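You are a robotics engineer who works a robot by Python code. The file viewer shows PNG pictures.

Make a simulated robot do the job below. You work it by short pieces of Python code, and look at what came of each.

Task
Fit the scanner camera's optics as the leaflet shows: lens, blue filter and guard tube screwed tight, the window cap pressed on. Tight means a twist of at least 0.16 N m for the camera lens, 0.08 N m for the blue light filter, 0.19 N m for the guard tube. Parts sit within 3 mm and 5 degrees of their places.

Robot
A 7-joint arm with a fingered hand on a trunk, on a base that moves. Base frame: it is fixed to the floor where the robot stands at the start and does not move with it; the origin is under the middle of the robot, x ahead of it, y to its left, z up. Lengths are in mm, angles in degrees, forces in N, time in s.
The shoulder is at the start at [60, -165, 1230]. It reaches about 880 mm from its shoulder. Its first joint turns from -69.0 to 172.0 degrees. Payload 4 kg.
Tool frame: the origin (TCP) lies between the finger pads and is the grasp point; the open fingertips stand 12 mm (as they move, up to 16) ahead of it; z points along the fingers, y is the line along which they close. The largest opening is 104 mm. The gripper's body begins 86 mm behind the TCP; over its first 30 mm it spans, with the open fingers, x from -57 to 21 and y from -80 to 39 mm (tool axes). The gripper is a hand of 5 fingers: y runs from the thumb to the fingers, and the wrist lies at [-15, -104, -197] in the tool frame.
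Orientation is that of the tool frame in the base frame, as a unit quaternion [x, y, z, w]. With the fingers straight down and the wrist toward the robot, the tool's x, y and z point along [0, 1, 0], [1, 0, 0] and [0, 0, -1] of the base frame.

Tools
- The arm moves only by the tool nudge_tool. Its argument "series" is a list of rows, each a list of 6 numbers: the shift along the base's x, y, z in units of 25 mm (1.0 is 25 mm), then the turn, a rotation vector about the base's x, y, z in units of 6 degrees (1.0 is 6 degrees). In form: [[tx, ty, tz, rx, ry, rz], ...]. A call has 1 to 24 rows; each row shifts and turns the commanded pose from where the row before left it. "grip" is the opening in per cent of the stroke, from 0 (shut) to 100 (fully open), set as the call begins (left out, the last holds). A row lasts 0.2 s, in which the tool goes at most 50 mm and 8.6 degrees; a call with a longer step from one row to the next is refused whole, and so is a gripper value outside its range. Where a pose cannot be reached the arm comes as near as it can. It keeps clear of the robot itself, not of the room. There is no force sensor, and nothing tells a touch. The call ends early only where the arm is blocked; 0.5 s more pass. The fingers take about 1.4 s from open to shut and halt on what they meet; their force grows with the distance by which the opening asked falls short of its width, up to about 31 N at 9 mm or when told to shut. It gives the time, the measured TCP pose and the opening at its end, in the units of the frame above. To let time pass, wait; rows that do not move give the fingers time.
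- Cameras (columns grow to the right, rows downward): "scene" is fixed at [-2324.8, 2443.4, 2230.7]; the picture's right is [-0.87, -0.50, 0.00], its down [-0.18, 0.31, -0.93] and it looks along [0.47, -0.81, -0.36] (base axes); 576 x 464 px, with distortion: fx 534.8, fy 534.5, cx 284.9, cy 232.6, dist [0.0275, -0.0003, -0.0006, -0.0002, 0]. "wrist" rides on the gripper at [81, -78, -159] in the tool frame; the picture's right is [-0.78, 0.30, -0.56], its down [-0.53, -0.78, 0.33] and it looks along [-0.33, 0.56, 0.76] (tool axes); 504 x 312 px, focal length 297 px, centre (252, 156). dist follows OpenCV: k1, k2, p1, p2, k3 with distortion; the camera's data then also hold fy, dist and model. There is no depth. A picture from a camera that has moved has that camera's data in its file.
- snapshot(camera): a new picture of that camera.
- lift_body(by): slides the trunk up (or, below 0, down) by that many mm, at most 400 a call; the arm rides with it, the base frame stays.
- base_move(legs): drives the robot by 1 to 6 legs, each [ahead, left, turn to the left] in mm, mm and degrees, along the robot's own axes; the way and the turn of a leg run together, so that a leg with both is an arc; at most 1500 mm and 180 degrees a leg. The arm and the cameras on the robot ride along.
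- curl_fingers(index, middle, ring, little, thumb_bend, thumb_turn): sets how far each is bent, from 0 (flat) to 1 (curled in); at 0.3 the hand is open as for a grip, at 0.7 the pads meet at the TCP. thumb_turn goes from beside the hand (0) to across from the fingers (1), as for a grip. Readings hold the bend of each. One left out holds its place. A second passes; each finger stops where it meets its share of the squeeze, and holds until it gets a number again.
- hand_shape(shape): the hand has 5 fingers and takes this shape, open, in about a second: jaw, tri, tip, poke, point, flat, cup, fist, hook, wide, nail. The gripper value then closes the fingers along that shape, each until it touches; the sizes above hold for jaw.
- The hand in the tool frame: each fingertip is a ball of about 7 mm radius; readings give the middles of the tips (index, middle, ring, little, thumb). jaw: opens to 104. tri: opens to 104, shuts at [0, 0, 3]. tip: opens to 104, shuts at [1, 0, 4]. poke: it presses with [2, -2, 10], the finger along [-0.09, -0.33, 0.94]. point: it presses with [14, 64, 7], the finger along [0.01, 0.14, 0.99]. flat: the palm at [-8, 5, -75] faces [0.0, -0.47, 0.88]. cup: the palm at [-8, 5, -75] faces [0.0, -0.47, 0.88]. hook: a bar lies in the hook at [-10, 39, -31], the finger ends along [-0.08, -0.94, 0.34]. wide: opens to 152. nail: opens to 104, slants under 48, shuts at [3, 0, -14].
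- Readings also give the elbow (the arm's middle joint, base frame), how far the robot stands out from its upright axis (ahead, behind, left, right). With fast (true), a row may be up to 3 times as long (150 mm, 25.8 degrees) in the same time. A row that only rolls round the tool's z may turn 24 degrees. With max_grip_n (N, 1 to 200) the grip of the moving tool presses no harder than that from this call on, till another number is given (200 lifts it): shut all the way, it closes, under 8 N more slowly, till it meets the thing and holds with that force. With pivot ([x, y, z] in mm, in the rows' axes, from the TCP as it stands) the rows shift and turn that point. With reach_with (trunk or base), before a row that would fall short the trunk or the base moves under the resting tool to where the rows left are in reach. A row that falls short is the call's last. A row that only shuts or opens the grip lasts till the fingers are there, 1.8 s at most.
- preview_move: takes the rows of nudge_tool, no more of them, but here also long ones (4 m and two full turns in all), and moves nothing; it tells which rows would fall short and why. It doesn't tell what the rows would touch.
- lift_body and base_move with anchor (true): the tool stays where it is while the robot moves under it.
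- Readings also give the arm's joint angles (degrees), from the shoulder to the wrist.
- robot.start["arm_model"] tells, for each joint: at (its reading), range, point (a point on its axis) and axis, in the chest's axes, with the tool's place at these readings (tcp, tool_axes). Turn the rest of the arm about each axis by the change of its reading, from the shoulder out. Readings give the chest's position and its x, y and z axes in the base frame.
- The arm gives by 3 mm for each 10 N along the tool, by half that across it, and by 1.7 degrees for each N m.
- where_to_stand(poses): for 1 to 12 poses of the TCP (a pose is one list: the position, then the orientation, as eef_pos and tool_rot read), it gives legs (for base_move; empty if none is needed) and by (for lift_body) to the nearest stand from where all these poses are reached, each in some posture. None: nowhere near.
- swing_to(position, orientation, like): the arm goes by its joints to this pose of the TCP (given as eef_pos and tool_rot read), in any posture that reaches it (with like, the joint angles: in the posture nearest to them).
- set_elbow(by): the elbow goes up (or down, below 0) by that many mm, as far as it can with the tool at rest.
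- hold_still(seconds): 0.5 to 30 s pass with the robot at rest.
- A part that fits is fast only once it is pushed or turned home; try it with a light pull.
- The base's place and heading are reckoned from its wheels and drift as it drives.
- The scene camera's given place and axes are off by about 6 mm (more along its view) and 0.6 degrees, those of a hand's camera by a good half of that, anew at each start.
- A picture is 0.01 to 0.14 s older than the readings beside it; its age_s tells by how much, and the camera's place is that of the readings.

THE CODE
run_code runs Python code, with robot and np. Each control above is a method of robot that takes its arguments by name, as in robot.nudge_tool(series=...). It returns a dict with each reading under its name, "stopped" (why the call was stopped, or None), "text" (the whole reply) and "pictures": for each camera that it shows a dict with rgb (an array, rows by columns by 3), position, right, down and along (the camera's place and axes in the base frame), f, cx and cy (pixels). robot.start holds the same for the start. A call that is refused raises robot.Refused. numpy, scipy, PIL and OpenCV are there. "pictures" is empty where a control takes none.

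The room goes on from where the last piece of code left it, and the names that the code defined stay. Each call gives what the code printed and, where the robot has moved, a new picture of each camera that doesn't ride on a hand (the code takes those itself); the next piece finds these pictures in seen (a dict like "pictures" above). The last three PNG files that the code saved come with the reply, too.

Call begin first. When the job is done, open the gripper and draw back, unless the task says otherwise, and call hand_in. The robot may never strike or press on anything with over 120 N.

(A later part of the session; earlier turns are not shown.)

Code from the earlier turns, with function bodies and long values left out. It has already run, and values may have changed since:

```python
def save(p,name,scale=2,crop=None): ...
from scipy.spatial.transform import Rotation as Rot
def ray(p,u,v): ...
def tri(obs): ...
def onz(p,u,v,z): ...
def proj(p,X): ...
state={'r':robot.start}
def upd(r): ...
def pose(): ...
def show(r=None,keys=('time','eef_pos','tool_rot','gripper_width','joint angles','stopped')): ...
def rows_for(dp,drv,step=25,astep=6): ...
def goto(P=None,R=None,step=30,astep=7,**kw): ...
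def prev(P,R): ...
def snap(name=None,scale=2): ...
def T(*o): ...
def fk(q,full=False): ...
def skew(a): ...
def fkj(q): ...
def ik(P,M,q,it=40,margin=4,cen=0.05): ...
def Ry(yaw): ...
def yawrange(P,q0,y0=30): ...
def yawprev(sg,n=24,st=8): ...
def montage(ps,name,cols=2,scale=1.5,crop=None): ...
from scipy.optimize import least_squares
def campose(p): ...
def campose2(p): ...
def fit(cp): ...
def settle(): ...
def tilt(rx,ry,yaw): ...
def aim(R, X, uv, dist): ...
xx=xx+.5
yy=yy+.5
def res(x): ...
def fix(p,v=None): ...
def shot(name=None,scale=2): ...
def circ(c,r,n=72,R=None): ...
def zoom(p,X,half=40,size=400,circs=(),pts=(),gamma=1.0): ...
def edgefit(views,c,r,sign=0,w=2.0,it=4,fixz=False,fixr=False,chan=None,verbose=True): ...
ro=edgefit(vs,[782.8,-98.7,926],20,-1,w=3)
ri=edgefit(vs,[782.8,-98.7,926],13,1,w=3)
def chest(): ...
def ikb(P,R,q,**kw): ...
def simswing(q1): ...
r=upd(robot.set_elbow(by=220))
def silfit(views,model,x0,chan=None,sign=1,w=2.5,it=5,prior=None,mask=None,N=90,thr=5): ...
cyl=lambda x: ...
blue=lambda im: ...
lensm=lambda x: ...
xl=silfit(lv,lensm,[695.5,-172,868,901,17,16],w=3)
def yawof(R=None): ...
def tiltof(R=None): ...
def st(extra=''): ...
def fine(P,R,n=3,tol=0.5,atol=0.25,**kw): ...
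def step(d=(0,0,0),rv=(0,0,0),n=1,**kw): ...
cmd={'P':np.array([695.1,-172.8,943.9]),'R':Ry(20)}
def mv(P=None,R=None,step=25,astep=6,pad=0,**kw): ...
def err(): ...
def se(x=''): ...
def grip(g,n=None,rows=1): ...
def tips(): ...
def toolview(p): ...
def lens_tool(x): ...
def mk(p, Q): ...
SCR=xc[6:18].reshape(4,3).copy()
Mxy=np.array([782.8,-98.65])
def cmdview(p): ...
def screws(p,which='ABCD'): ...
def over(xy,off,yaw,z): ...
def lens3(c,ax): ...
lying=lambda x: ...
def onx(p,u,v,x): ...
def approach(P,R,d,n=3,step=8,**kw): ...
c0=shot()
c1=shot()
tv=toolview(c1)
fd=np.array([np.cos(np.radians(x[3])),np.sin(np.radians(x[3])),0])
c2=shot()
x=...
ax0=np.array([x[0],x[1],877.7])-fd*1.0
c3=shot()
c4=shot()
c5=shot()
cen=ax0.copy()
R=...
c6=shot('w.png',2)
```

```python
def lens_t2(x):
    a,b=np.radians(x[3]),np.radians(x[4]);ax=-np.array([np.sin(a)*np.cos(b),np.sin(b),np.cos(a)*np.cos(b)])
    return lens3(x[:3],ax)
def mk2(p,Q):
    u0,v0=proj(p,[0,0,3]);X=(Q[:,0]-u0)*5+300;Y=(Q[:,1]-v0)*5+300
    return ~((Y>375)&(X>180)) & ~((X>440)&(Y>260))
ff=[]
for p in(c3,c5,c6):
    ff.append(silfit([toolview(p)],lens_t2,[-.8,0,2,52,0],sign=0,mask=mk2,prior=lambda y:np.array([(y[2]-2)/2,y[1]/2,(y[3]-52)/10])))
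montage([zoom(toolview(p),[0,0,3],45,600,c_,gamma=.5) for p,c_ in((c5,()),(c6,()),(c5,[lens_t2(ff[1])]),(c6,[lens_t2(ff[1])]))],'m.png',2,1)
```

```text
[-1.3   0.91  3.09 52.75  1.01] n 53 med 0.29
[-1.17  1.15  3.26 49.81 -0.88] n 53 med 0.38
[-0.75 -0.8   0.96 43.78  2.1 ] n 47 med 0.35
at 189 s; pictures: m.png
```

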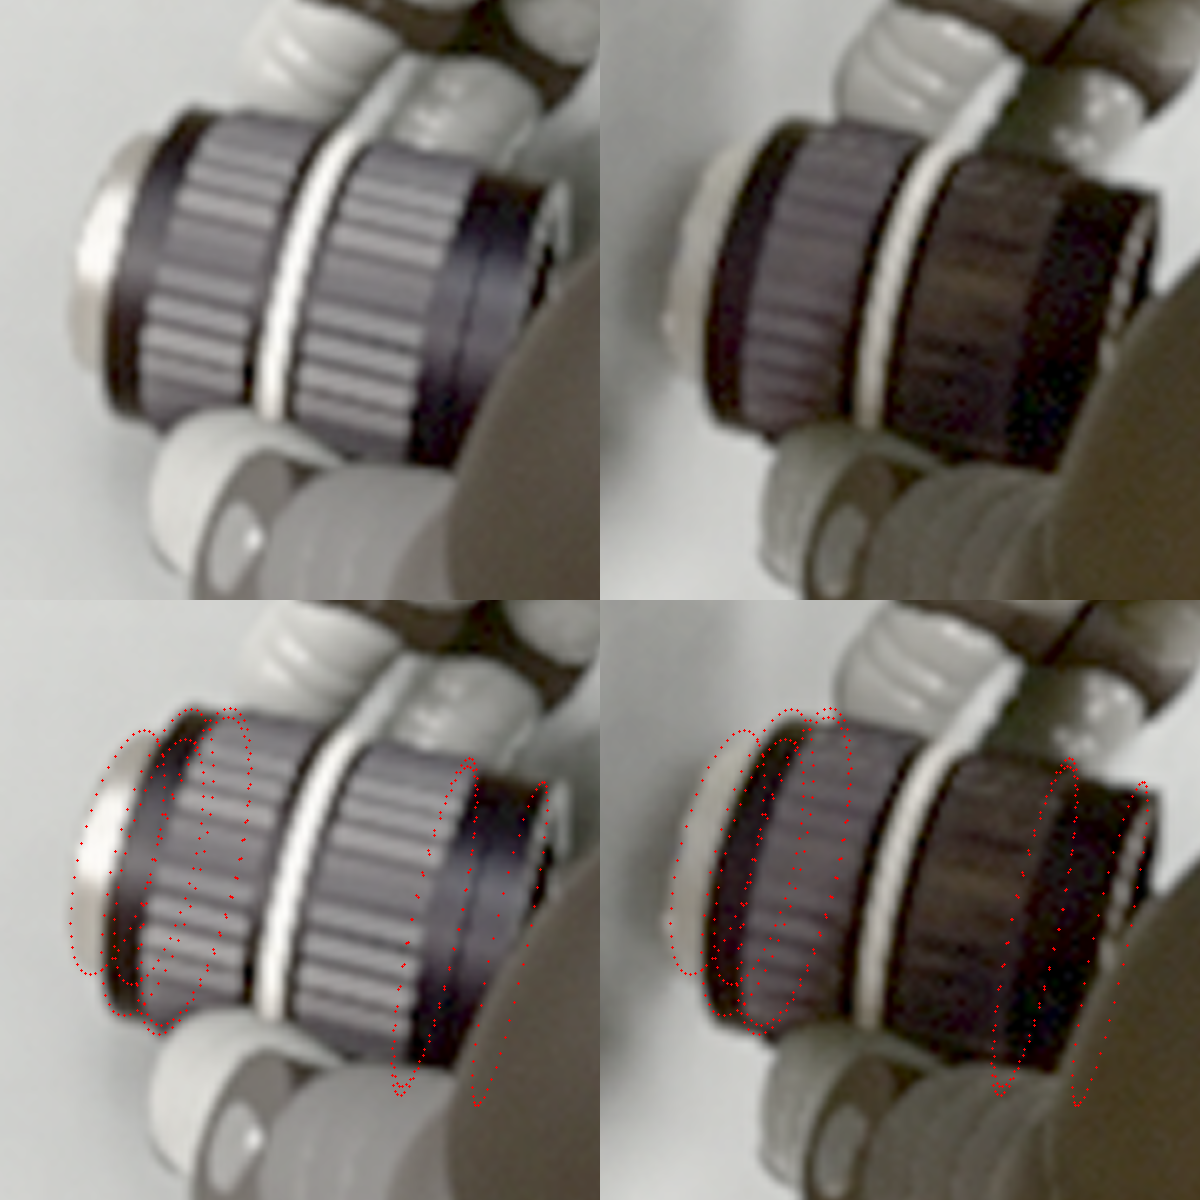

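```python
R=tilt(-51,0,22);mv(cen-R.apply([0,0,2.5]),R,astep=3,step=4);se()
for z in (888,884,882,880.5):
    cen[2]=z;mv(cen-R.apply([0,0,2.5]),R,step=2);settle();se(z)
c7=shot('w.png',2);print(np.round(c7['position']),tips())
montage([zoom(toolview(p),[0,0,3],55,600,gamma=.6) for p in(c6,c7)],'m.png',2,1)
```

```text
t 190.2 cmd [ 699.  -197.8  896.6] yaw 22.0 err [-0.5 -0.4 -0.8] [ 0.01  0.4  -0.15] w 26.9 q [-24.7, 62.6, -5.2, 130.0, -9.9, -81.4, 27.6] elz 1079.1
888 t 191.7 cmd [ 699.  -197.8  889.6] yaw 22.0 err [-0.5  0.4 -1.1] [ 0.02  0.33 -0.3 ] w 26.9 q [-24.4, 61.8, -6.2, 129.2, -10.9, -80.7, 27.8] elz 1077.8
884 t 193.0 cmd [ 699.  -197.8  885.6] yaw 22.0 err [ 1.  -0.8 -1.6] [-0.04  0.25 -0.27] w 26.8 q [-24.4, 61.5, -6.6, 128.7, -11.5, -80.2, 28.0] elz 1075.1
882 t 194.1 cmd [ 699.  -197.8  883.6] yaw 22.0 err [-0.5 -0.4  0.1] [-0.04  0.25 -0.27] w 26.6 q [-24.2, 61.3, -6.8, 128.4, -11.7, -80.0, 28.0] elz 1073.2
880.5 t 195.0 cmd [ 699.  -197.8  882.1] yaw 22.0 err [ 0.7  0.2 -0.5] [-0.04  0.25 -0.27] w 26.6 q [-24.1, 61.1, -7.0, 128.2, -11.8, -79.9, 28.0] elz 1071.4
[561. -62. 920.] [[  8.   20.3   4.4]
 [ -9.1  19.8   2.8]
 [ -0.2 -21.1   2.9]]
at 195 s; pictures: scene, w.png, m.png
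```

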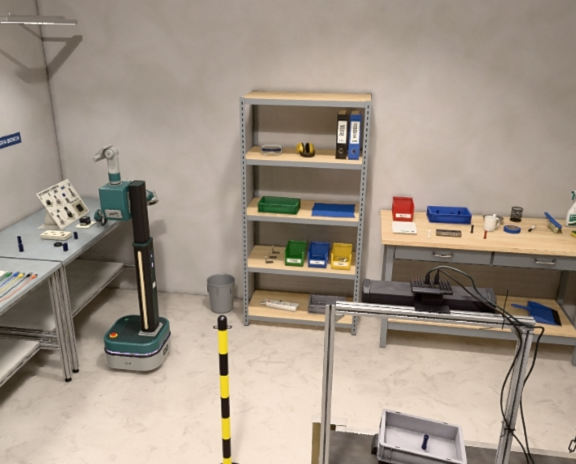

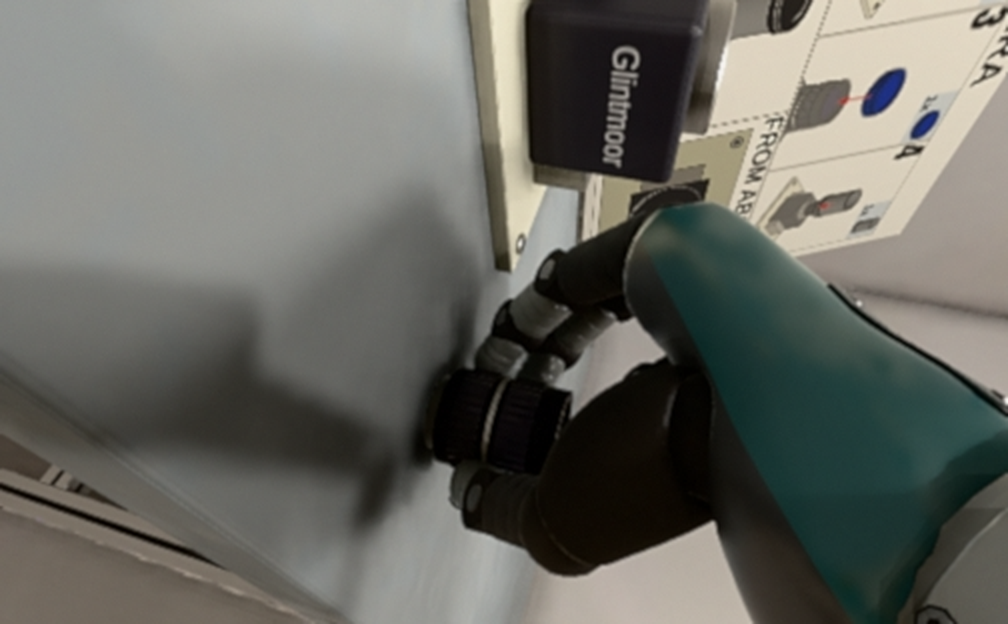

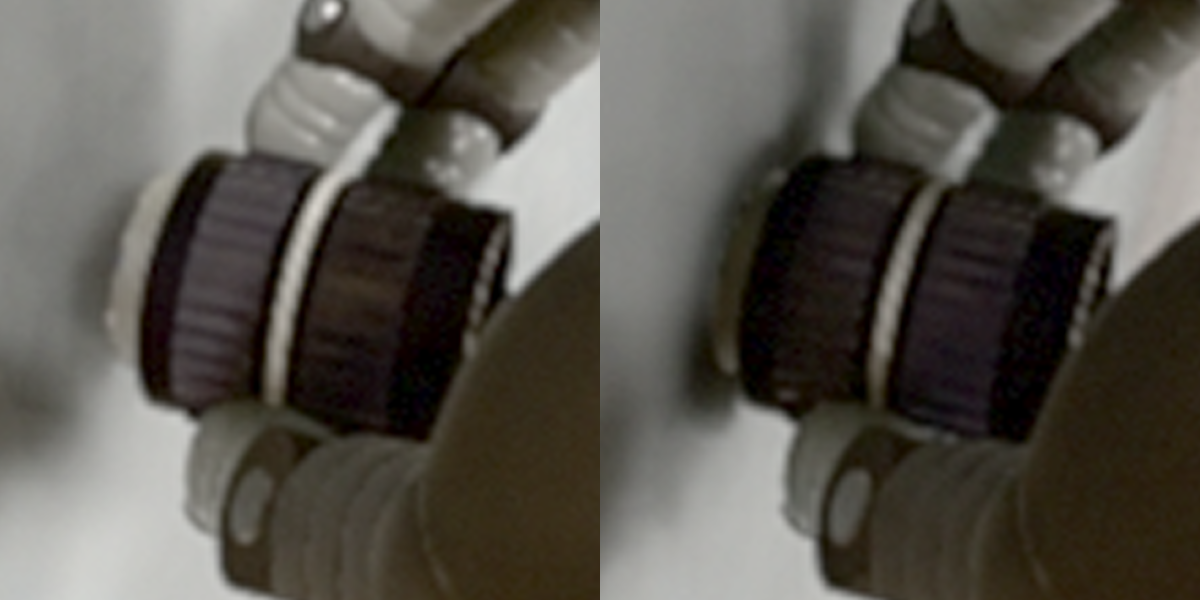

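```python
grip(31,4);settle();c8=shot();grip(56);settle();se();c9=shot()
montage([zoom(toolview(p),[0,0,3],55,600,gamma=.6) for p in(c7,c8,c9)],'m.png',2,1)
```

```text
t 198.1 cmd [ 699.  -197.8  882.1] yaw 22.0 err [ 0.1  0.1 -0.3] [-0.17  0.33 -0.23] w 58.5 q [-24.1, 61.1, -7.1, 128.1, -11.9, -79.9, 28.0] elz 1071.4
at 198 s; pictures: scene, m.png
```

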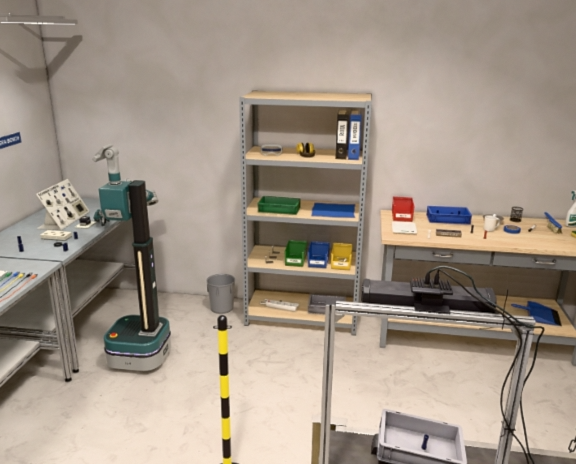

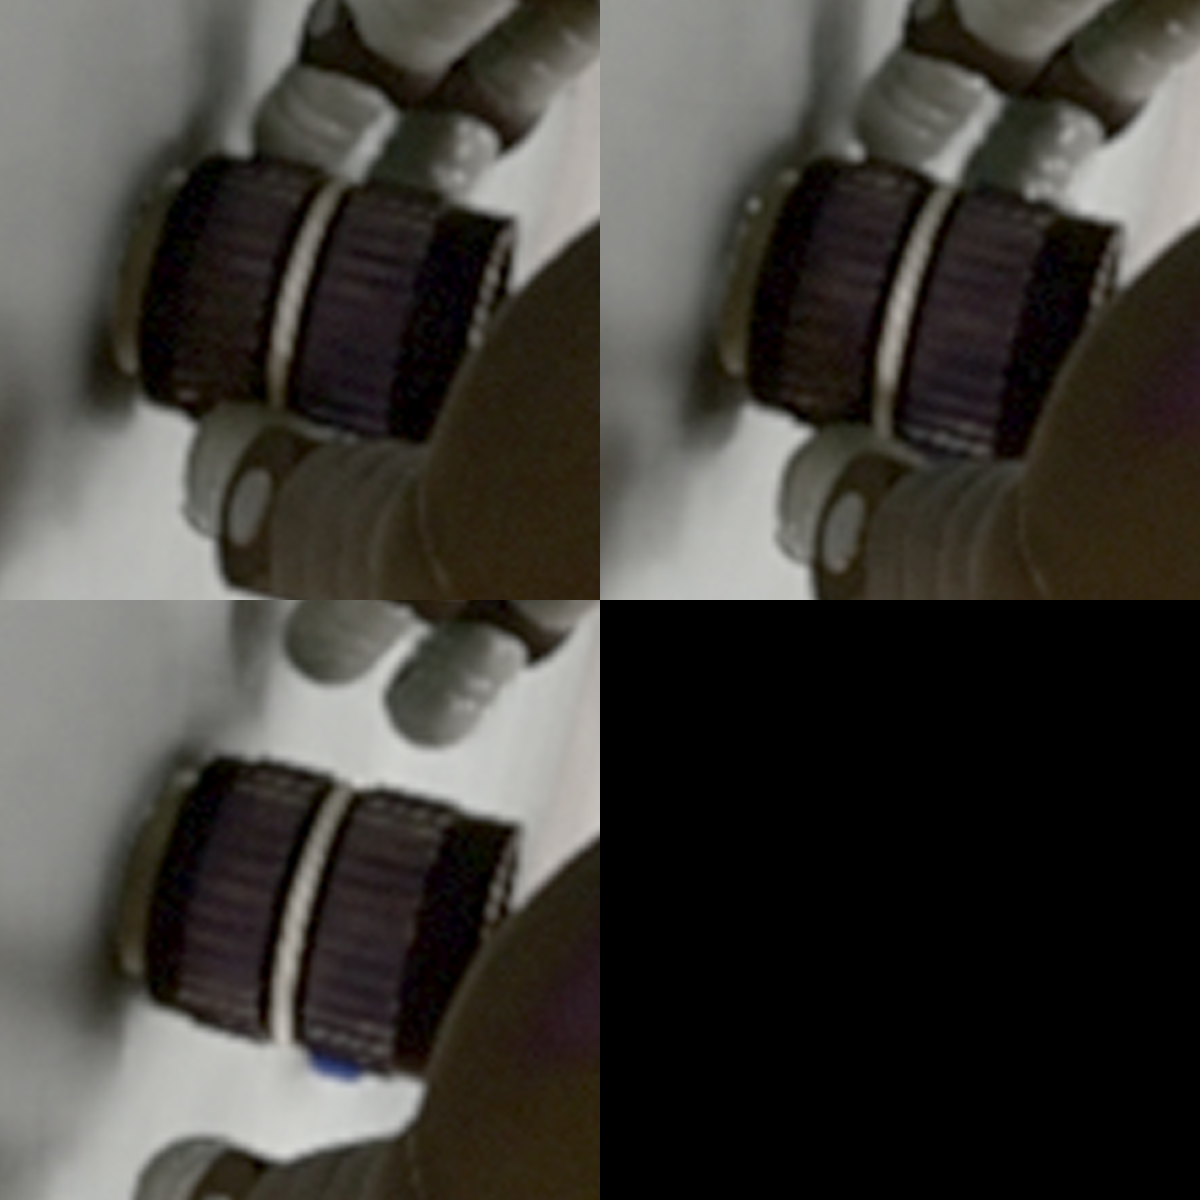

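```python
mv(cmd['P']+[0,0,60],step=10);se()
mv([699,-199,960],Ry(22),astep=6);se()
U=[]
for yaw in (22,70):
    mv([699,-199,950],Ry(yaw));settle();se();U.append(shot())
upl=lambda x:lens3([x[0],x[1],x[2]],[0,0,1])
xu=silfit(U+[c9],upl,[699,-200,882],sign=1,w=3,mask=lambda p,Q:(Q[:,0]<proj(p,[699,-200,882])[0]+20))
xu=silfit(U,upl,xu,sign=1,w=2)
montage([zoom(p,xu,50,600,[upl(xu)],gamma=.6) for p in U],'m.png',2,1)
```

```text
t 199.8 cmd [ 699.  -197.8  942.1] yaw 22.0 err [ 1.  -0.8  1.3] [-0.17  0.33 -0.23] w 58.5 q [-27.1, 67.1, 2.7, 135.1, -2.5, -85.1, 26.1] elz 1106.5
 t 202.0 cmd [ 699. -199.  960.] yaw 22.0 err [ 1.9  0.1 -1.6] [0.19 0.28 0.33] w 58.5 q [-38.3, 56.5, 45.4, 120.7, 65.4, -67.8, 5.0] elz 1084.6
 t 203.2 cmd [ 699. -199.  950.] yaw 22.0 err [ 1.1  0.9 -1.3] [-0.06  0.32  0.33] w 58.5 q [-38.3, 55.8, 43.9, 120.4, 64.1, -66.5, 4.7] elz 1083.4
 t 205.8 cmd [ 699. -199.  950.] yaw 70.0 err [ 0.6 -0.1 -1.1] [-0.25 -0.07 -0.04] w 58.5 q [-33.3, 65.5, 38.9, 102.5, 99.5, -74.2, -53.7] elz 1118.0
[ 700.51 -201.44  881.87] n 169 med 0.6
[ 700.91 -201.48  881.97] n 169 med 0.4
at 206 s; pictures: scene, m.png
```

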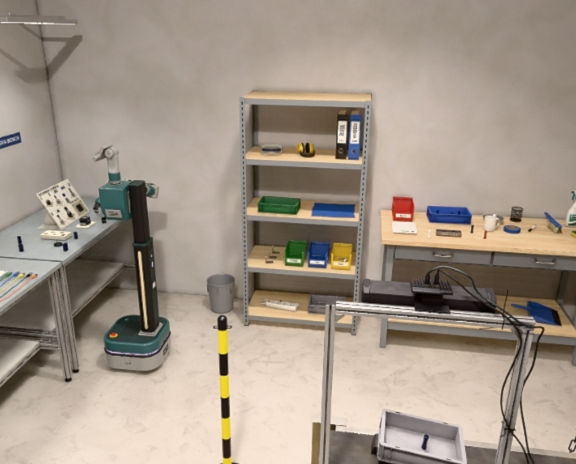

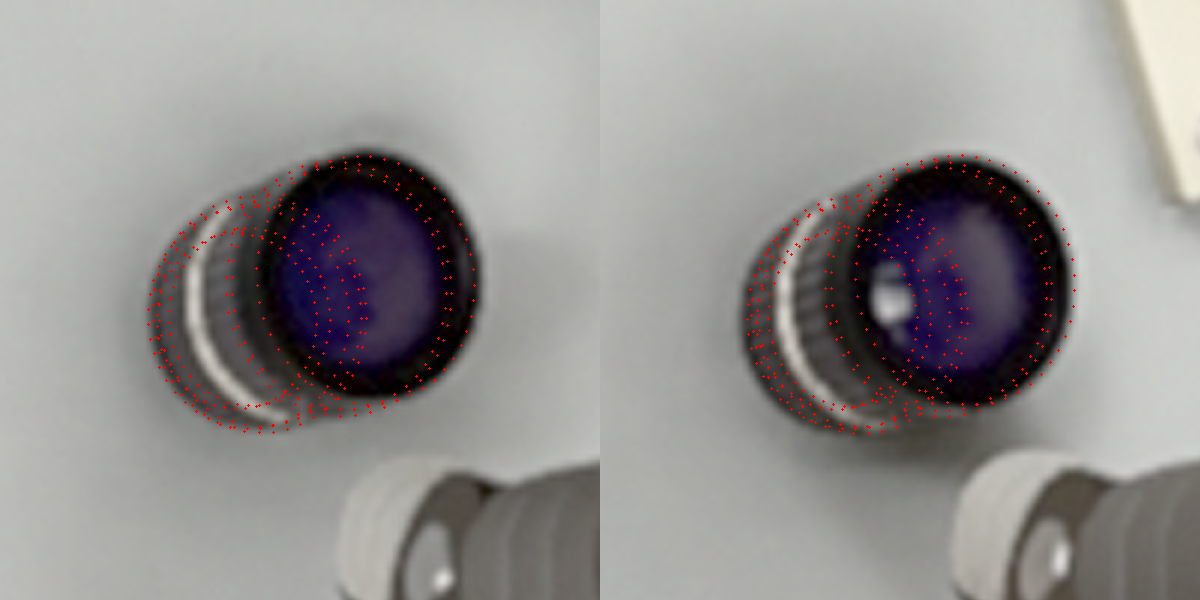

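```python
G=over([700.8,-201.5],(0,0.5),70,886)
print(approach(G,Ry(70),[0,0,45],grip=46));se()
d0=shot()
grip(0,14);settle();se();print(tips().tolist())
d1=shot()
mv(cmd['P']+[0,0,4],step=2);upd(robot.hold_still(seconds=6));se();print(tips().tolist())
d2=shot()
P=cmd['P'].copy()
mv(P+[0,-20,0],step=20);se();mv(P,step=20);settle();se();print(tips().tolist())
d3=shot()
montage([zoom(toolview(p),[0,0,3],55,600,gamma=.6) for p in(d0,d1,d2,d3)],'m.png',2,1)
```

```text
[ 0.8043434   0.30317964 -1.66666667]
 t 210.8 cmd [ 700.6 -202.   886. ] yaw 70.0 err [-0.2 -0.9  0.4] [ 0.27  0.19 -0.15] w 47.2 q [-31.3, 63.8, 29.0, 97.6, 98.9, -67.5, -60.2] elz 1099.7
 t 213.0 cmd [ 700.6 -202.   886. ] yaw 70.0 err [-0.3 -0.8  0.2] [ 0.29  0.3  -0.15] w 25.7 q [-31.3, 63.8, 29.0, 97.6, 99.0, -67.5, -60.2] elz 1099.7
[[9.0, 20.5, 4.5], [-8.5, 19.9, 2.4], [0.6, -19.5, 3.2]]
 t 219.7 cmd [ 700.6 -202.   890. ] yaw 70.0 err [-0.1  0.3  1. ] [ 0.15  0.21 -0.15] w 24.7 q [-31.5, 63.9, 29.7, 98.0, 98.9, -67.9, -59.7] elz 1104.7
[[8.3, 19.7, 4.2], [-8.6, 19.9, 3.8], [0.6, -19.5, 3.2]]
 t 220.4 cmd [ 700.6 -222.   890. ] yaw 70.0 err [-0.   1.1  0.9] [ 0.29  0.3  -0.04] w 24.2 q [-32.3, 63.1, 32.1, 95.7, 99.8, -70.1, -62.7] elz 1101.7
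 t 221.6 cmd [ 700.6 -202.   890. ] yaw 70.0 err [ 0.3 -0.5  1. ] [ 0.06  0.34 -0.15] w 24.2 q [-31.1, 63.7, 29.6, 98.0, 98.7, -68.2, -59.7] elz 1100.4
[[8.3, 19.7, 4.2], [-8.6, 19.9, 3.8], [0.6, -19.5, 3.2]]
at 222 s; pictures: scene, m.png
```

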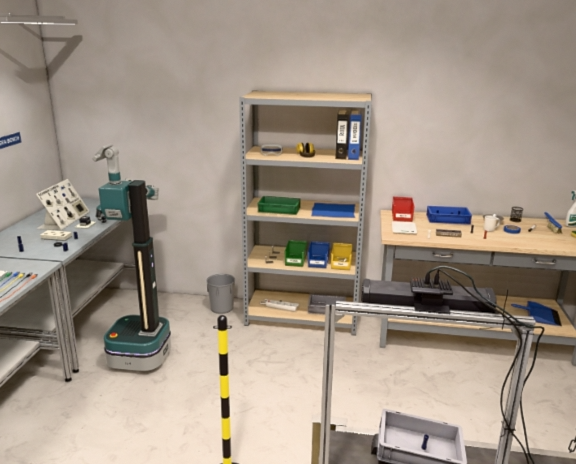

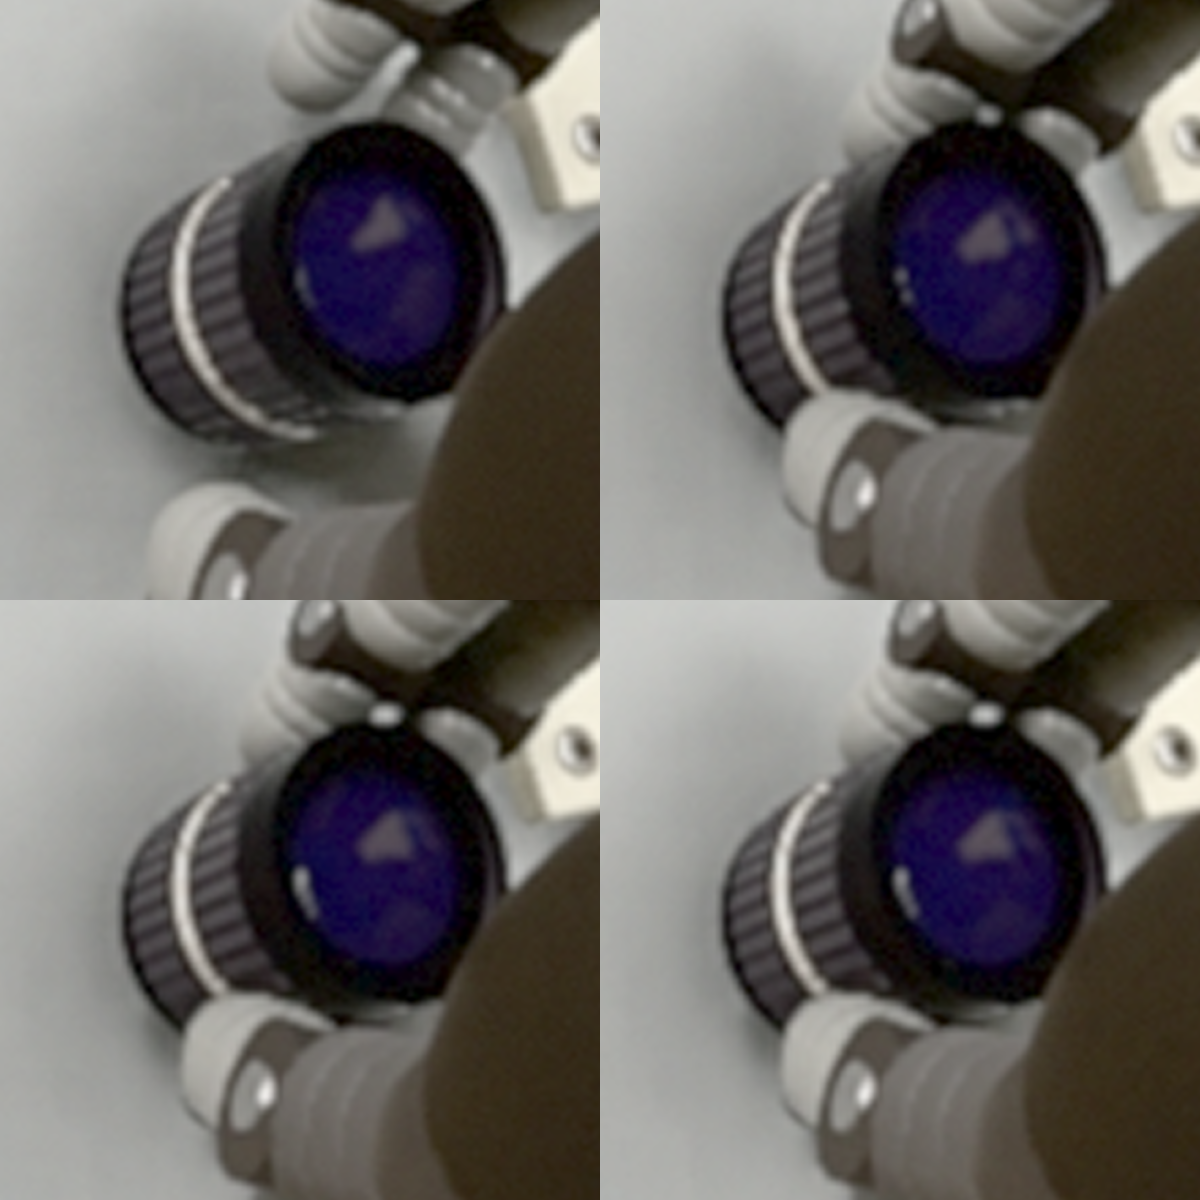

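```python
def held(w=15):
    if state['r']['gripper_width']<w: se('LOST');raise RuntimeError('lost')
for z in (915,940,962):
    mv([cmd['P'][0],cmd['P'][1],z],step=7);held()
se()
P0=cmd['P'].copy();P1=over(Mxy,(0,0.6),100,962)
for k in (1,2,3):
    mv(P0+(P1-P0)*k/3,Ry(70+10*k),step=8,astep=3);held()
settle();se()
e0=shot();print(screws(e0))
def lens_tool(x,zb=19.6):
    R=Rot.from_rotvec([x[3],x[4],0],degrees=True)
    M=np.vstack([circ([0,0,zb],xl[4]),circ([0,0,zb-28.2],xl[4]),circ([0,0,zb-36.2],xl[5])])
    return R.apply(M)+x[:3]
for p in(d0,d3,e0):
    x=silfit([toolview(p)],lambda y:lens_tool(np.r_[y[0],y[1],0,0,0]),[0,0],mask=mk)
    x=silfit([toolview(p)],lens_tool,[x[0],x[1],0,0,0],mask=mk,prior=lambda y:np.array([y[2]/1.0]))
montage([zoom(e0,[783,-99,930],90,900,[(ro[:3],ro[3]),(ri[:3],ri[3])],SCR,gamma=.7)],'m.png',1,1)
```

```text
t 225.4 cmd [ 700.6 -202.   962. ] yaw 70.0 err [ 0.2 -0.4  0.7] [ 0.06  0.34 -0.15] w 23.7 q [-33.3, 65.9, 40.9, 102.1, 100.7, -76.1, -53.4] elz 1118.1
 t 231.1 cmd [782.9 -99.2 962. ] yaw 100.0 err [ 1.3 -0.1  1.1] [0.19 0.48 0.1 ] w 23.6 q [-54.9, 115.4, 26.0, 80.5, 153.8, -60.3, -96.8] elz 1302.4
{'B': array([-0.18, -0.18]), 'C': array([ 0.01, -0.31]), 'D': array([ 0.13, -0.33])}
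[-0.09  1.19] n 53 med 0.11
[-0.1   1.17  0.02  0.83 -0.56] n 55 med 0.1
[-0.44  0.92] n 51 med 0.2
[-0.39  0.97  0.13  1.69 -1.5 ] n 55 med 0.11
[-0.57  0.8 ] n 47 med 0.4
[-0.86  1.19  0.74  2.01 -1.5 ] n 50 med 0.24
at 231 s; pictures: scene, m.png
```

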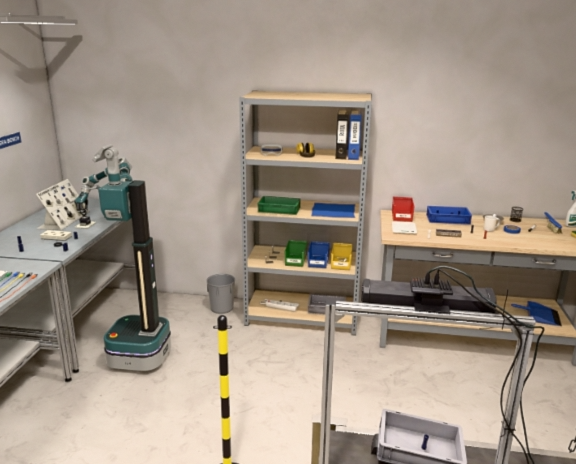

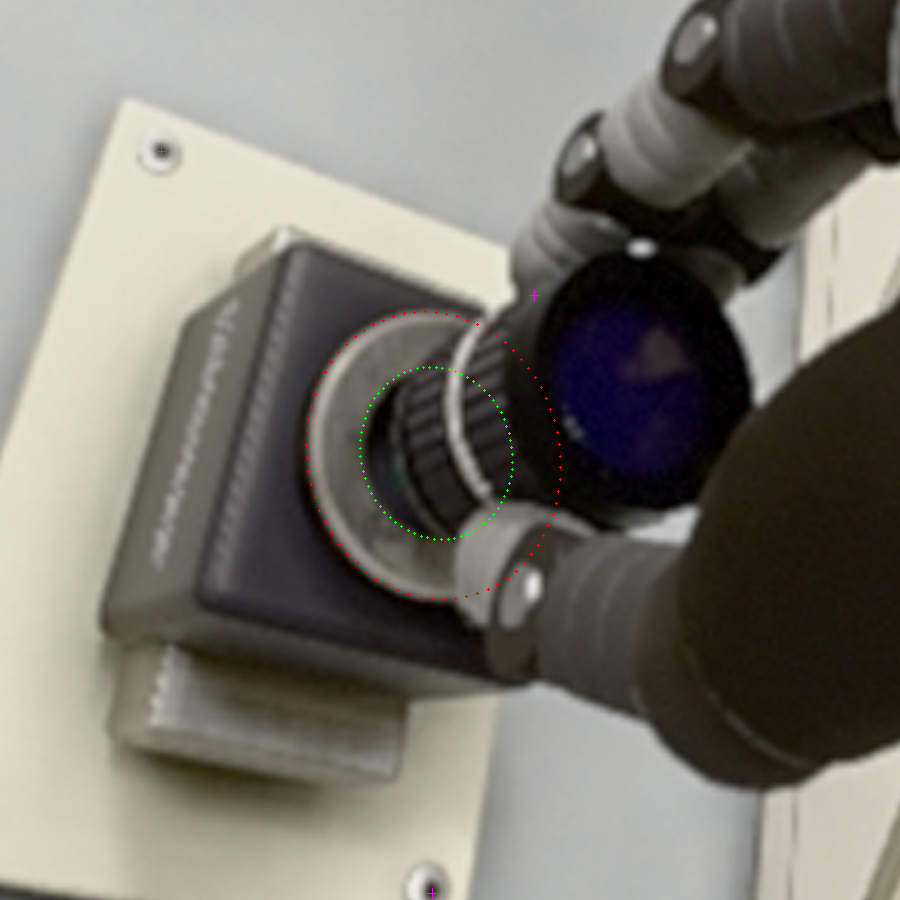

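```python
def screwpx(p,which='ABCD'):
    g=p['rgb'].astype(float).mean(2);out={}
    for n,X in zip('ABCD',SCR):
        if n not in which:continue
        u,v=proj(p,X)
        if not(4<u<500 and 4<v<308):continue
        m=((xx-u)**2+(yy-v)**2<9**2)&((xx-u)**2+(yy-v)**2>5.5**2)
        c=p['rgb'][m].astype(float)
        if np.percentile(c.mean(1),25)<95 or np.median(c[:,1]-c[:,2])<12:continue
        m=((xx-u)**2+(yy-v)**2<3.2**2);i=np.argmin(np.where(m,g,999));u,v=xx.ravel()[i],yy.ravel()[i]
        for it in range(4):
            d2=(xx-u)**2+(yy-v)**2;m=d2<3**2;w=np.clip((g[m].min()+g[m].max())/2-g,0,None)*np.exp(-d2/8)*m
            u=(w*xx).sum()/w.sum();v=(w*yy).sum()/w.sum()
        out[n]=np.array([u,v])
    return out
def locate(p,verbose=True):
    """tool pose from reading + screws"""
    px=screwpx(p);P0,R0=p['tcp']
    def rs(x):
        q=fix({'tcp':(P0,R0)},x)
        return np.r_[np.concatenate([(proj(q,SCR['ABCD'.index(n)])-uv)/.15 for n,uv in px.items()]+[np.zeros(0)]),x[:3]/.6,x[3:]/.12]
    x=least_squares(rs,np.zeros(6)).x
    P=P0+x[:3];R=Rot.from_rotvec(x[3:],degrees=True)*R0
    if verbose:print('   loc',''.join(px),'true-cmd',np.round(P-cmd['P'],2),np.round((R*cmd['R'].inv()).as_rotvec(degrees=True),2))
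    return P,R
def resync(p):
    cmd['P'],cmd['R']=locate(p)
part={'o':np.array([-0.8,0.6,24.5]),'R':Rot.from_rotvec([.8,-.8,0],degrees=True)}
def place(z,yaw,dxy=(0,0)):
    R=Ry(yaw)*part['R'].inv();return np.array([Mxy[0]+dxy[0],Mxy[1]+dxy[1],z])-R.apply(part['o']),R
resync(e0)
mv(*place(932,100),step=3);settle();se();e1=shot();resync(e1)
mv(*place(929,100),step=2);settle();se();e2=shot();locate(e2)
E=[e2]
for z in (927,925.5,924,922.5):
    mv(*place(z,100),step=1.5);settle();se(z);E.append(shot());locate(E[-1]);print(screwpx(E[-1]))
montage([zoom(toolview(p),[0,0,15],55,480,gamma=.6) for p in E],'m.png',3,1)
```

```text
Traceback (most recent call last):
  File "code47", line 28, in resync
    cmd['P'],cmd['R']=locate(p)
                      ~~~~~~^^^
  File "code47", line 23, in locate
    x=least_squares(rs,np.zeros(6)).x
      ~~~~~~~~~~~~~^^^^^^^^^^^^^^^^
  File "code47", line 22, in rs
    return np.r_[np.concatenate([(proj(q,SCR['ABCD'.index(n)])-uv)/.15 for n,uv in px.items()]+[np.zeros(0)]),x[:3]/.6,x[3:]/.12]
                                  ~~~~^^^^^^^^^^^^^^^^^^^^^^^^
  File "code2", line 23, in proj
    return np.stack([p['cx']+p['f']*(d@p['right'])/z,p['cy']+p['f']*(d@p['down'])/z],-1)
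                     ~^^^^^^
KeyError: 'cx'
at 231 s; pictures: none, as the robot has not moved
```

```python
def locate(p,verbose=True):
    px=screwpx(p);P0,R0=p['tcp']
    def rs(x):
        q=fix(p,x)
        return np.r_[np.concatenate([(proj(q,SCR['ABCD'.index(n)])-uv)/.15 for n,uv in px.items()]+[np.zeros(0)]),x[:3]/.6,x[3:]/.12]
    x=least_squares(rs,np.zeros(6)).x
    P=P0+x[:3];R=Rot.from_rotvec(x[3:],degrees=True)*R0
    if verbose:print('   loc',''.join(px),'true-cmd',np.round(P-cmd['P'],2),np.round((R*cmd['R'].inv()).as_rotvec(degrees=True),2))
    return P,R
resync(e0)
mv(*place(932,100),step=3);settle();se();e1=shot();resync(e1)
mv(*place(929,100),step=2);settle();se();e2=shot();locate(e2)
E=[e2]
for z in (927,925.5,924,922.5):
    mv(*place(z,100),step=1.5);settle();se(z);E.append(shot());locate(E[-1]);print(screwpx(E[-1]))
montage([zoom(toolview(p),[0,0,15],55,480,gamma=.6) for p in E],'m.png',3,1)
```

```text
loc BCD true-cmd [ 1.22 -0.38  1.48] [0.16 0.49 0.11]
 t 232.5 cmd [782.5 -99.7 956.5] yaw 100.0 err [-0.1  1.  -0.1] [-0.01 -0.3   0.21] w 24.1 q [-56.5, 115.4, 26.7, 80.1, 154.6, -59.9, -97.7] elz 1296.3
   loc BC true-cmd [-0.03  1.   -0.24] [-0.01 -0.3   0.16]
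 t 233.8 cmd [782.5 -99.7 953.5] yaw 100.0 err [ 0.7  0.3 -1.3] [-0.13 -0.31  0.1 ] w 24.3 q [-57.1, 115.4, 26.8, 79.9, 154.7, -59.8, -98.1] elz 1298.7
   loc BC true-cmd [ 0.02  0.31 -0.47] [-0.09 -0.23  0.1 ]
927 t 234.8 cmd [782.5 -99.7 951.5] yaw 100.0 err [0.7 0.2 0.5] [-0.13 -0.31  0.1 ] w 24.5 q [-57.3, 115.4, 26.9, 79.7, 154.8, -59.9, -98.2] elz 1296.9
   loc BC true-cmd [0.1  0.19 1.31] [-0.1  -0.24  0.14]
{'B': array([170.81287638, 156.17374993]), 'C': array([128.54019835, 291.11863277])}
925.5 t 235.7 cmd [782.5 -99.7 950. ] yaw 100.0 err [-0.2  0.4  1.4] [-0.03 -0.07 -0.02] w 25.1 q [-57.5, 115.5, 27.0, 79.6, 155.0, -59.8, -98.1] elz 1296.5
   loc BC true-cmd [-0.04  0.05  2.32] [-0.   -0.03 -0.08]
{'B': array([170.8903479 , 156.44330498]), 'C': array([129.49350984, 291.75174175])}
924 t 236.6 cmd [782.5 -99.7 948.5] yaw 100.0 err [-0.2  0.5  2.7] [-0.01 -0.3  -0.02] w 25.4 q [-57.6, 115.4, 27.1, 79.6, 155.0, -59.8, -98.2] elz 1296.5
   loc BC true-cmd [-0.15  0.26  3.59] [ 0.02 -0.26 -0.06]
{'B': array([170.76897805, 156.29008847]), 'C': array([129.10642105, 291.87855152])}
922.5 t 237.4 cmd [782.5 -99.7 947. ] yaw 100.0 err [-0.1  0.3  4. ] [ 0.09 -0.17 -0.13] w 25.4 q [-57.9, 115.5, 27.2, 79.3, 155.2, -59.9, -98.4] elz 1295.9
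   loc BC true-cmd [ 0.05 -0.05  4.89] [ 0.1  -0.14 -0.11]
{'B': array([170.86195722, 156.13284276]), 'C': array([129.32570594, 291.62981481])}
at 237 s; pictures: scene, m.png
```

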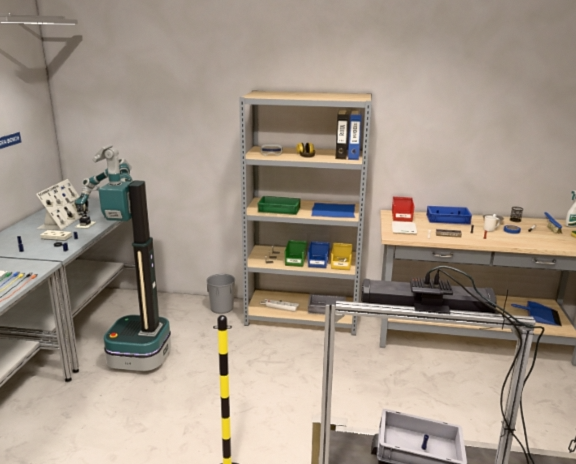

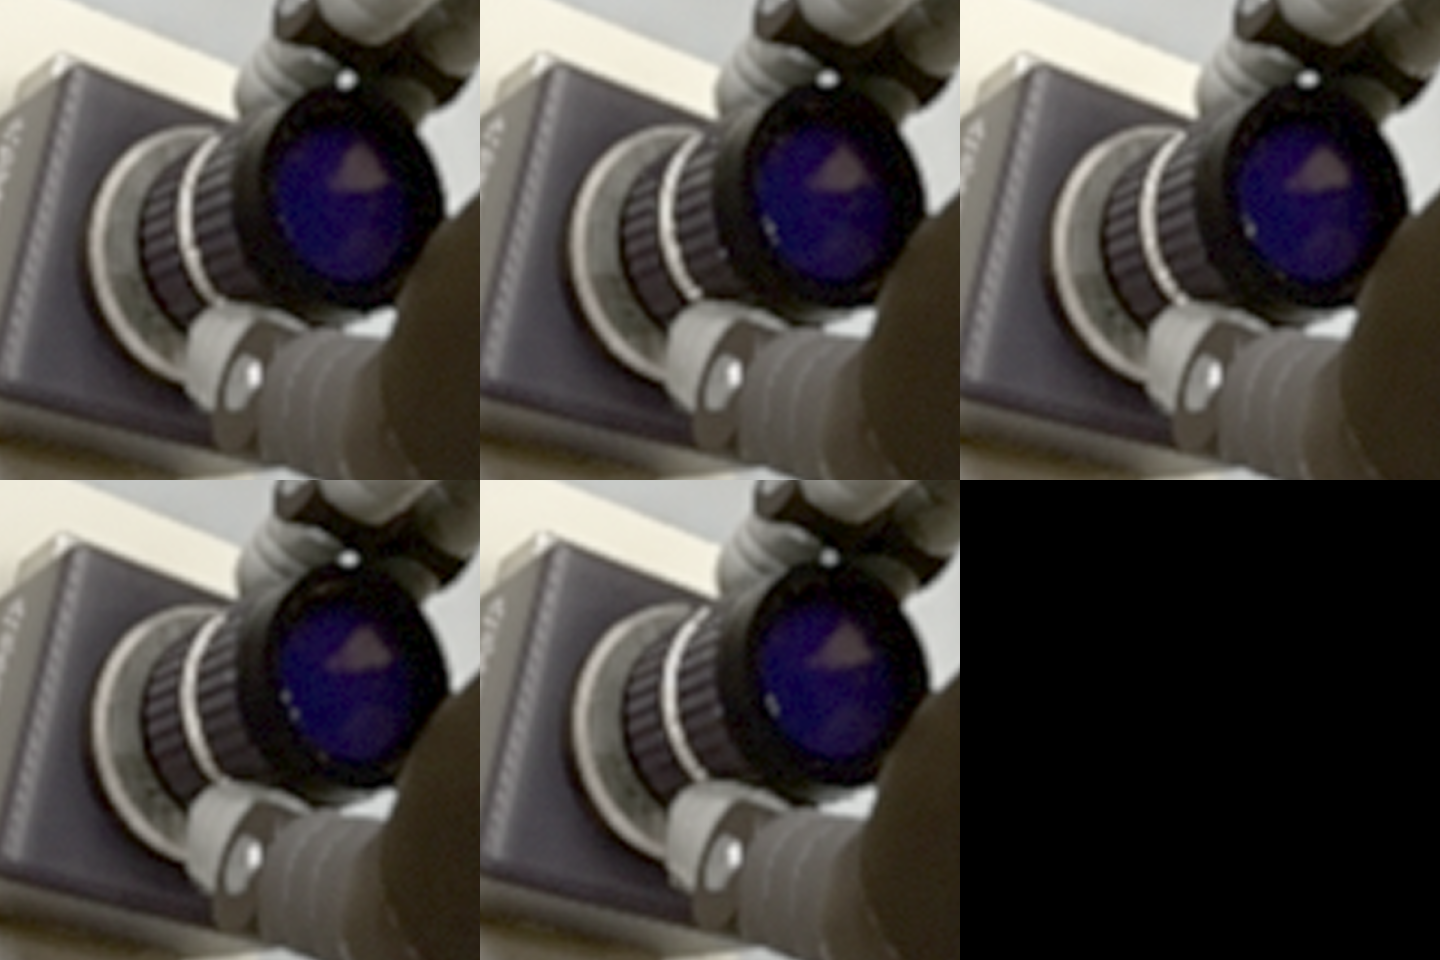

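```python
def tipz(P,R): return (P+R.apply(part['o']))
def turn(y0,y1,z,chunk=30,astep=4,dxy=(0,0),pics=None,**kw):
    n=int(np.ceil(abs(y1-y0)/chunk));z=np.broadcast_to(z,2)
    for k in range(1,n+1):
        ya=y0+(y1-y0)*(k-1)/n;yb=y0+(y1-y0)*k/n;m=int(np.ceil(abs(yb-ya)/astep));rows=[]
        for j in range(1,m+1):
            y=ya+(yb-ya)*j/m;P,R=place(z[0]+(z[1]-z[0])*(y-y0)/(y1-y0),y,dxy)
            rows.append(list(map(float,np.r_[(P-cmd['P'])/25,(R*cmd['R'].inv()).as_rotvec(degrees=True)/6])));cmd['P']=P;cmd['R']=R
        r=upd(robot.nudge_tool(series=rows,**kw));kw={}
        if r['stopped'] or 'out of reach' in r['text']:
            print('!!!',r['text']);cmd['P'],cmd['R']=pose();raise RuntimeError('short')
        settle();p=shot();P,R=locate(p,False)
        print('yaw %.0f'%yb,'t',r['time'],'tip',np.round(tipz(P,R)-np.r_[Mxy,0],2),'rot err',np.round((R*cmd['R'].inv()).as_rotvec(degrees=True),2),'w',state['r']['gripper_width'],''.join(screwpx(p)),'q',r['joint angles'],tips().tolist())
        if pics is not None:pics.append(p)
mv(*place(925.5,100),step=1.5)
E=[]
turn(100,10,925.5,pics=E)
montage([zoom(toolview(p),[0,0,15],55,480,gamma=.6) for p in E],'m.png',3,1)
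```

```text
yaw 70 t 239.9 tip [5.0000e-01 1.6000e-01 9.2765e+02] rot err [ 0.11  0.08 -0.02] w 24.6 ABD q [-43.0, 108.7, 15.1, 93.2, 144.2, -37.3, -66.7] [[9.3, 18.8, 3.0], [-9.3, 18.6, 3.0], [-0.3, -20.9, 3.2]]
yaw 40 t 242.6 tip [4.3000e-01 3.5000e-01 9.2703e+02] rot err [ 0.05  0.05 -0.18] w 24.2 AB q [-30.4, 121.4, -8.4, 106.5, 134.8, -7.7, -25.9] [[9.3, 18.8, 3.0], [-9.3, 18.6, 3.0], [-0.3, -20.9, 3.2]]
yaw 10 t 245.0 tip [ 7.8000e-01 -3.5000e-01  9.2743e+02] rot err [0.35 0.32 0.39] w 23.8 ABC q [-38.6, 147.1, -17.8, 114.9, 163.3, 17.4, -9.5] [[9.7, 18.8, 4.1], [-9.3, 18.6, 3.0], [-0.3, -20.9, 3.2]]
at 246 s; pictures: scene, m.png
```

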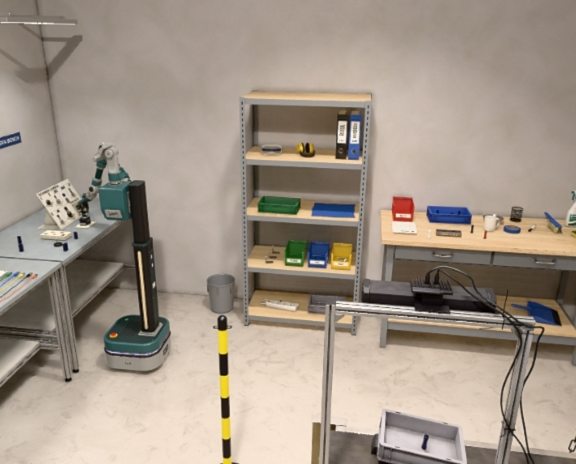

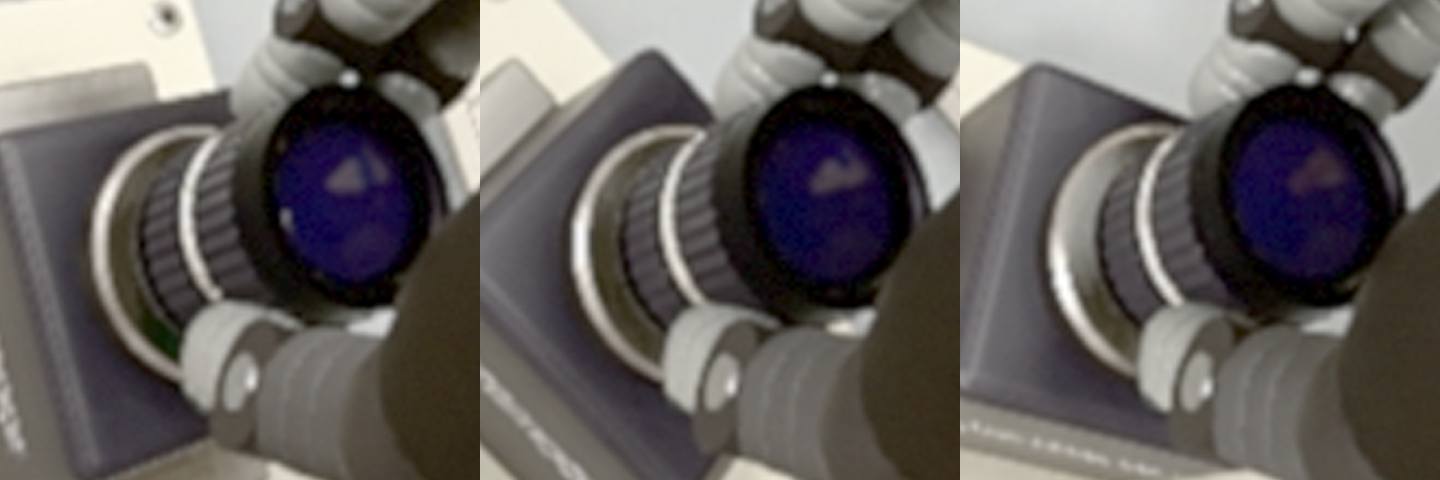

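```python
np.set_printoptions(suppress=True,precision=2,linewidth=200)
mv(*place(927.3,10),step=1.5);settle();f0=shot()
grip(30,4);settle();grip(38);settle();se();f1=shot();P,R=locate(f1)
def locv(p):
    P,R=locate(p,False);q=dict(p);q['tcp']=(P,R);return fix(q)
f1l=locv(f1)
montage([zoom(locv(p),[783,-99,945],55,600,c_,gamma=.6) for p,c_ in((f0,()),(f1,()),(f1,[lens3([Mxy[0],Mxy[1],947.5],[0,0,1]),(ro[:3],ro[3])]))],'m.png',2,1)
```

```text
t 249.7 cmd [781.8 -98.4 951.8] yaw 10.0 err [-0.1 -1.1 -1. ] [0.41 0.28 0.23] w 39.5 q [-38.6, 147.3, -17.9, 115.2, 163.4, 17.6, -9.5] elz 1440.9
   loc ABC true-cmd [ 0.69 -0.8  -0.54] [0.36 0.26 0.26]
at 250 s; pictures: scene, m.png
```

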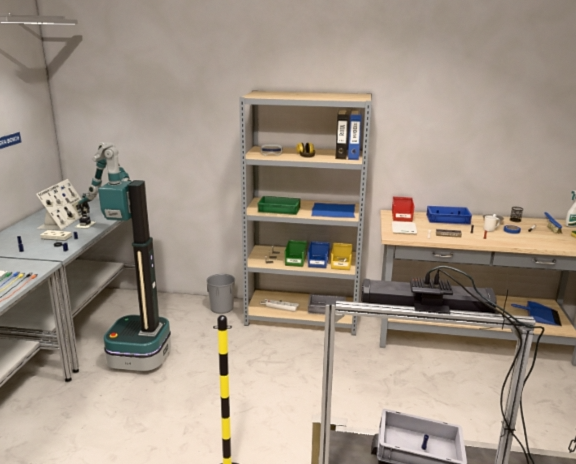

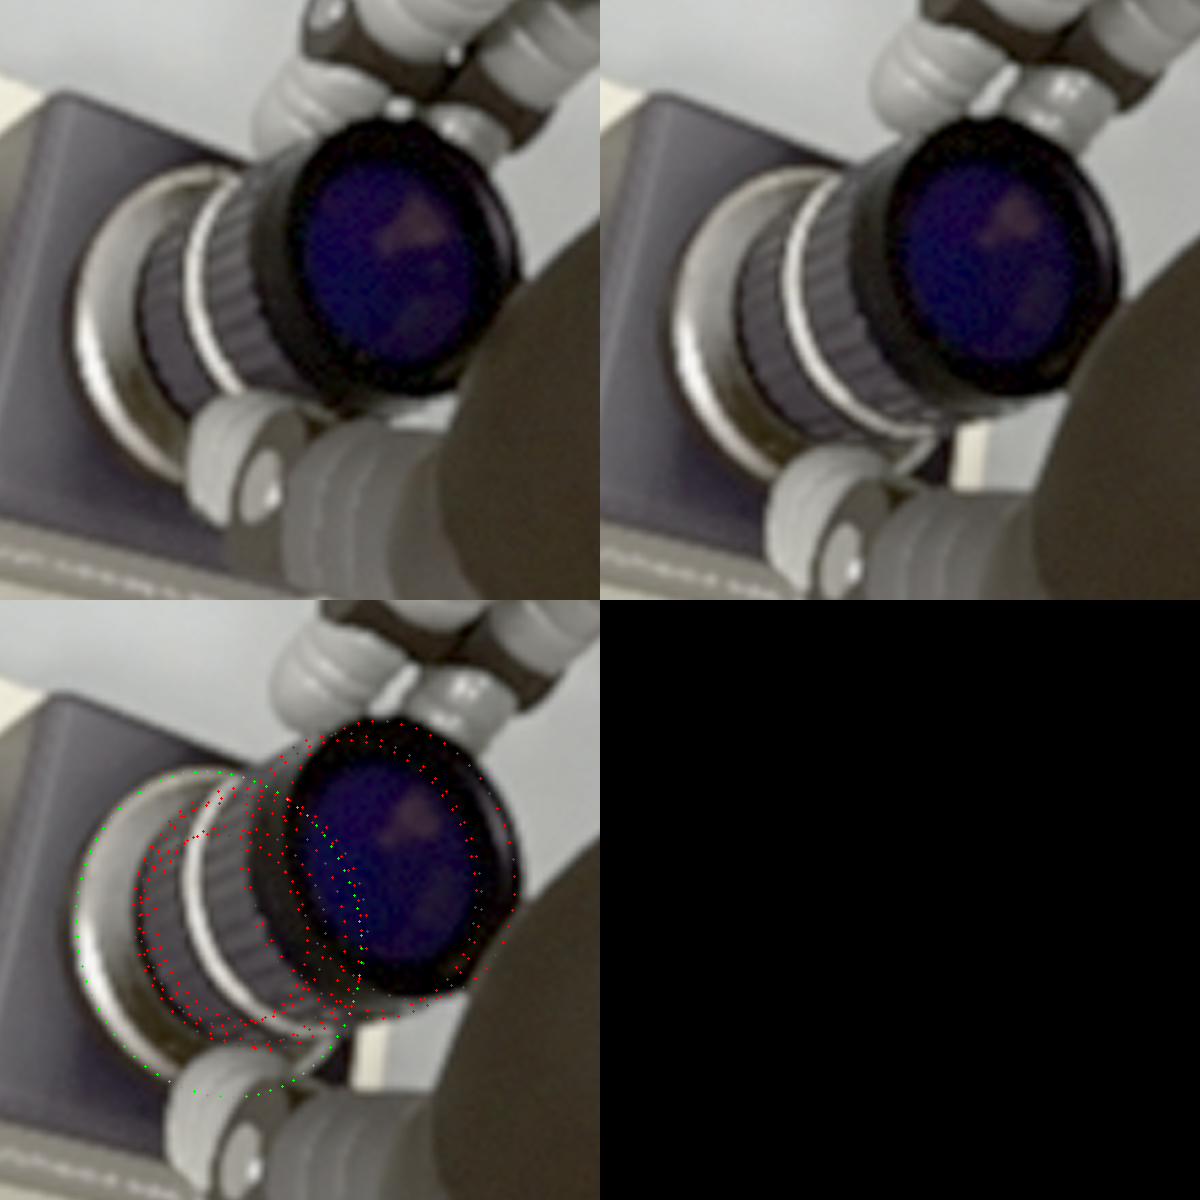

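```python
grip(60);part={'o':np.array([0,0.6,24.5]),'R':Rot.identity()}
mv([Mxy[0],Mxy[1],1000],Ry(10),step=10);mv([Mxy[0],Mxy[1],1085],Ry(40));se()
r=upd(robot.set_elbow(by=-200));se()
r=upd(robot.lift_body(by=-70));cmd['P'],cmd['R']=pose();se();print(r['chest position'])
mv([Mxy[0],Mxy[1],1005],Ry(40));se()
U=[]
for yaw in (40,-20,-80,-20,40,110):
    mv([Mxy[0],Mxy[1],1005],Ry(yaw));settle();se();U.append(locv(shot()))
xu=silfit(U,upl,[Mxy[0],Mxy[1],947.5],sign=0,w=2)
montage([zoom(p,xu,50,480,[upl(xu)],gamma=.6) for p in U],'m.png',3,1)
```

```text
!!! STOPPED/SHORT time: 251.4
eef_pos: [781.7, -101.6, 959.3]
tool_rot: [0.641, 0.767, 0.011, -0.005]
gripper_width: 60.3
shape: tri
bend: [0.46, 0.46, 0.95, 0.96, 0.48, 1.0]
fingertips: [[8.9, 38.5, 4.1], [-8.8, 38.2, 4.1], [-25.6, -7.7, -55.5], [-36.2, -7.2, -61.9], [0.1, -38.9, 3.0]]
joint angles: [-36.7, 147.6, -18.7, 115.8, 163.2, 16.5, -9.3]
elbow: [544.2, -169.9, 1450.9]
out of reach, approached as far as the arm can: row 2 (row 2: joint 2, 5 at its end (1 is at the shoulder); short by 11.0 mm and 1.0 degrees)
joints allow a turn about the tool's z of: [0.0, -180.0]
trunk travel left (down, up): [-728.0, 182.0]
robot x, y, heading: [188.6, 62.2, 22.2]
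stands out: [556.0, 240.0, 240.0, 442.0]
chest position: [190.4, 61.0, 1231.6]
chest axes: [[0.9278, 0.373, -0.0018], [-0.373, 0.9278, 0.0031], [0.0028, -0.0022, 1.0]]
Traceback (most recent call last):
  File "code51", line 3, in <module>
    mv([Mxy[0],Mxy[1],1000],Ry(10),step=10);mv([Mxy[0],Mxy[1],1085],Ry(40));se()
    ~~^^^^^^^^^^^^^^^^^^^^^^^^^^^^^^^^^^^^^
  File "code27", line 10, in mv
    print('!!! STOPPED/SHORT',r['text']);cmd['P'],cmd['R']=pose();raise RuntimeError('short')
                                                                  ^^^^^^^^^^^^^^^^^^^^^^^^^^^
RuntimeError: short
at 251 s; pictures: scene
```

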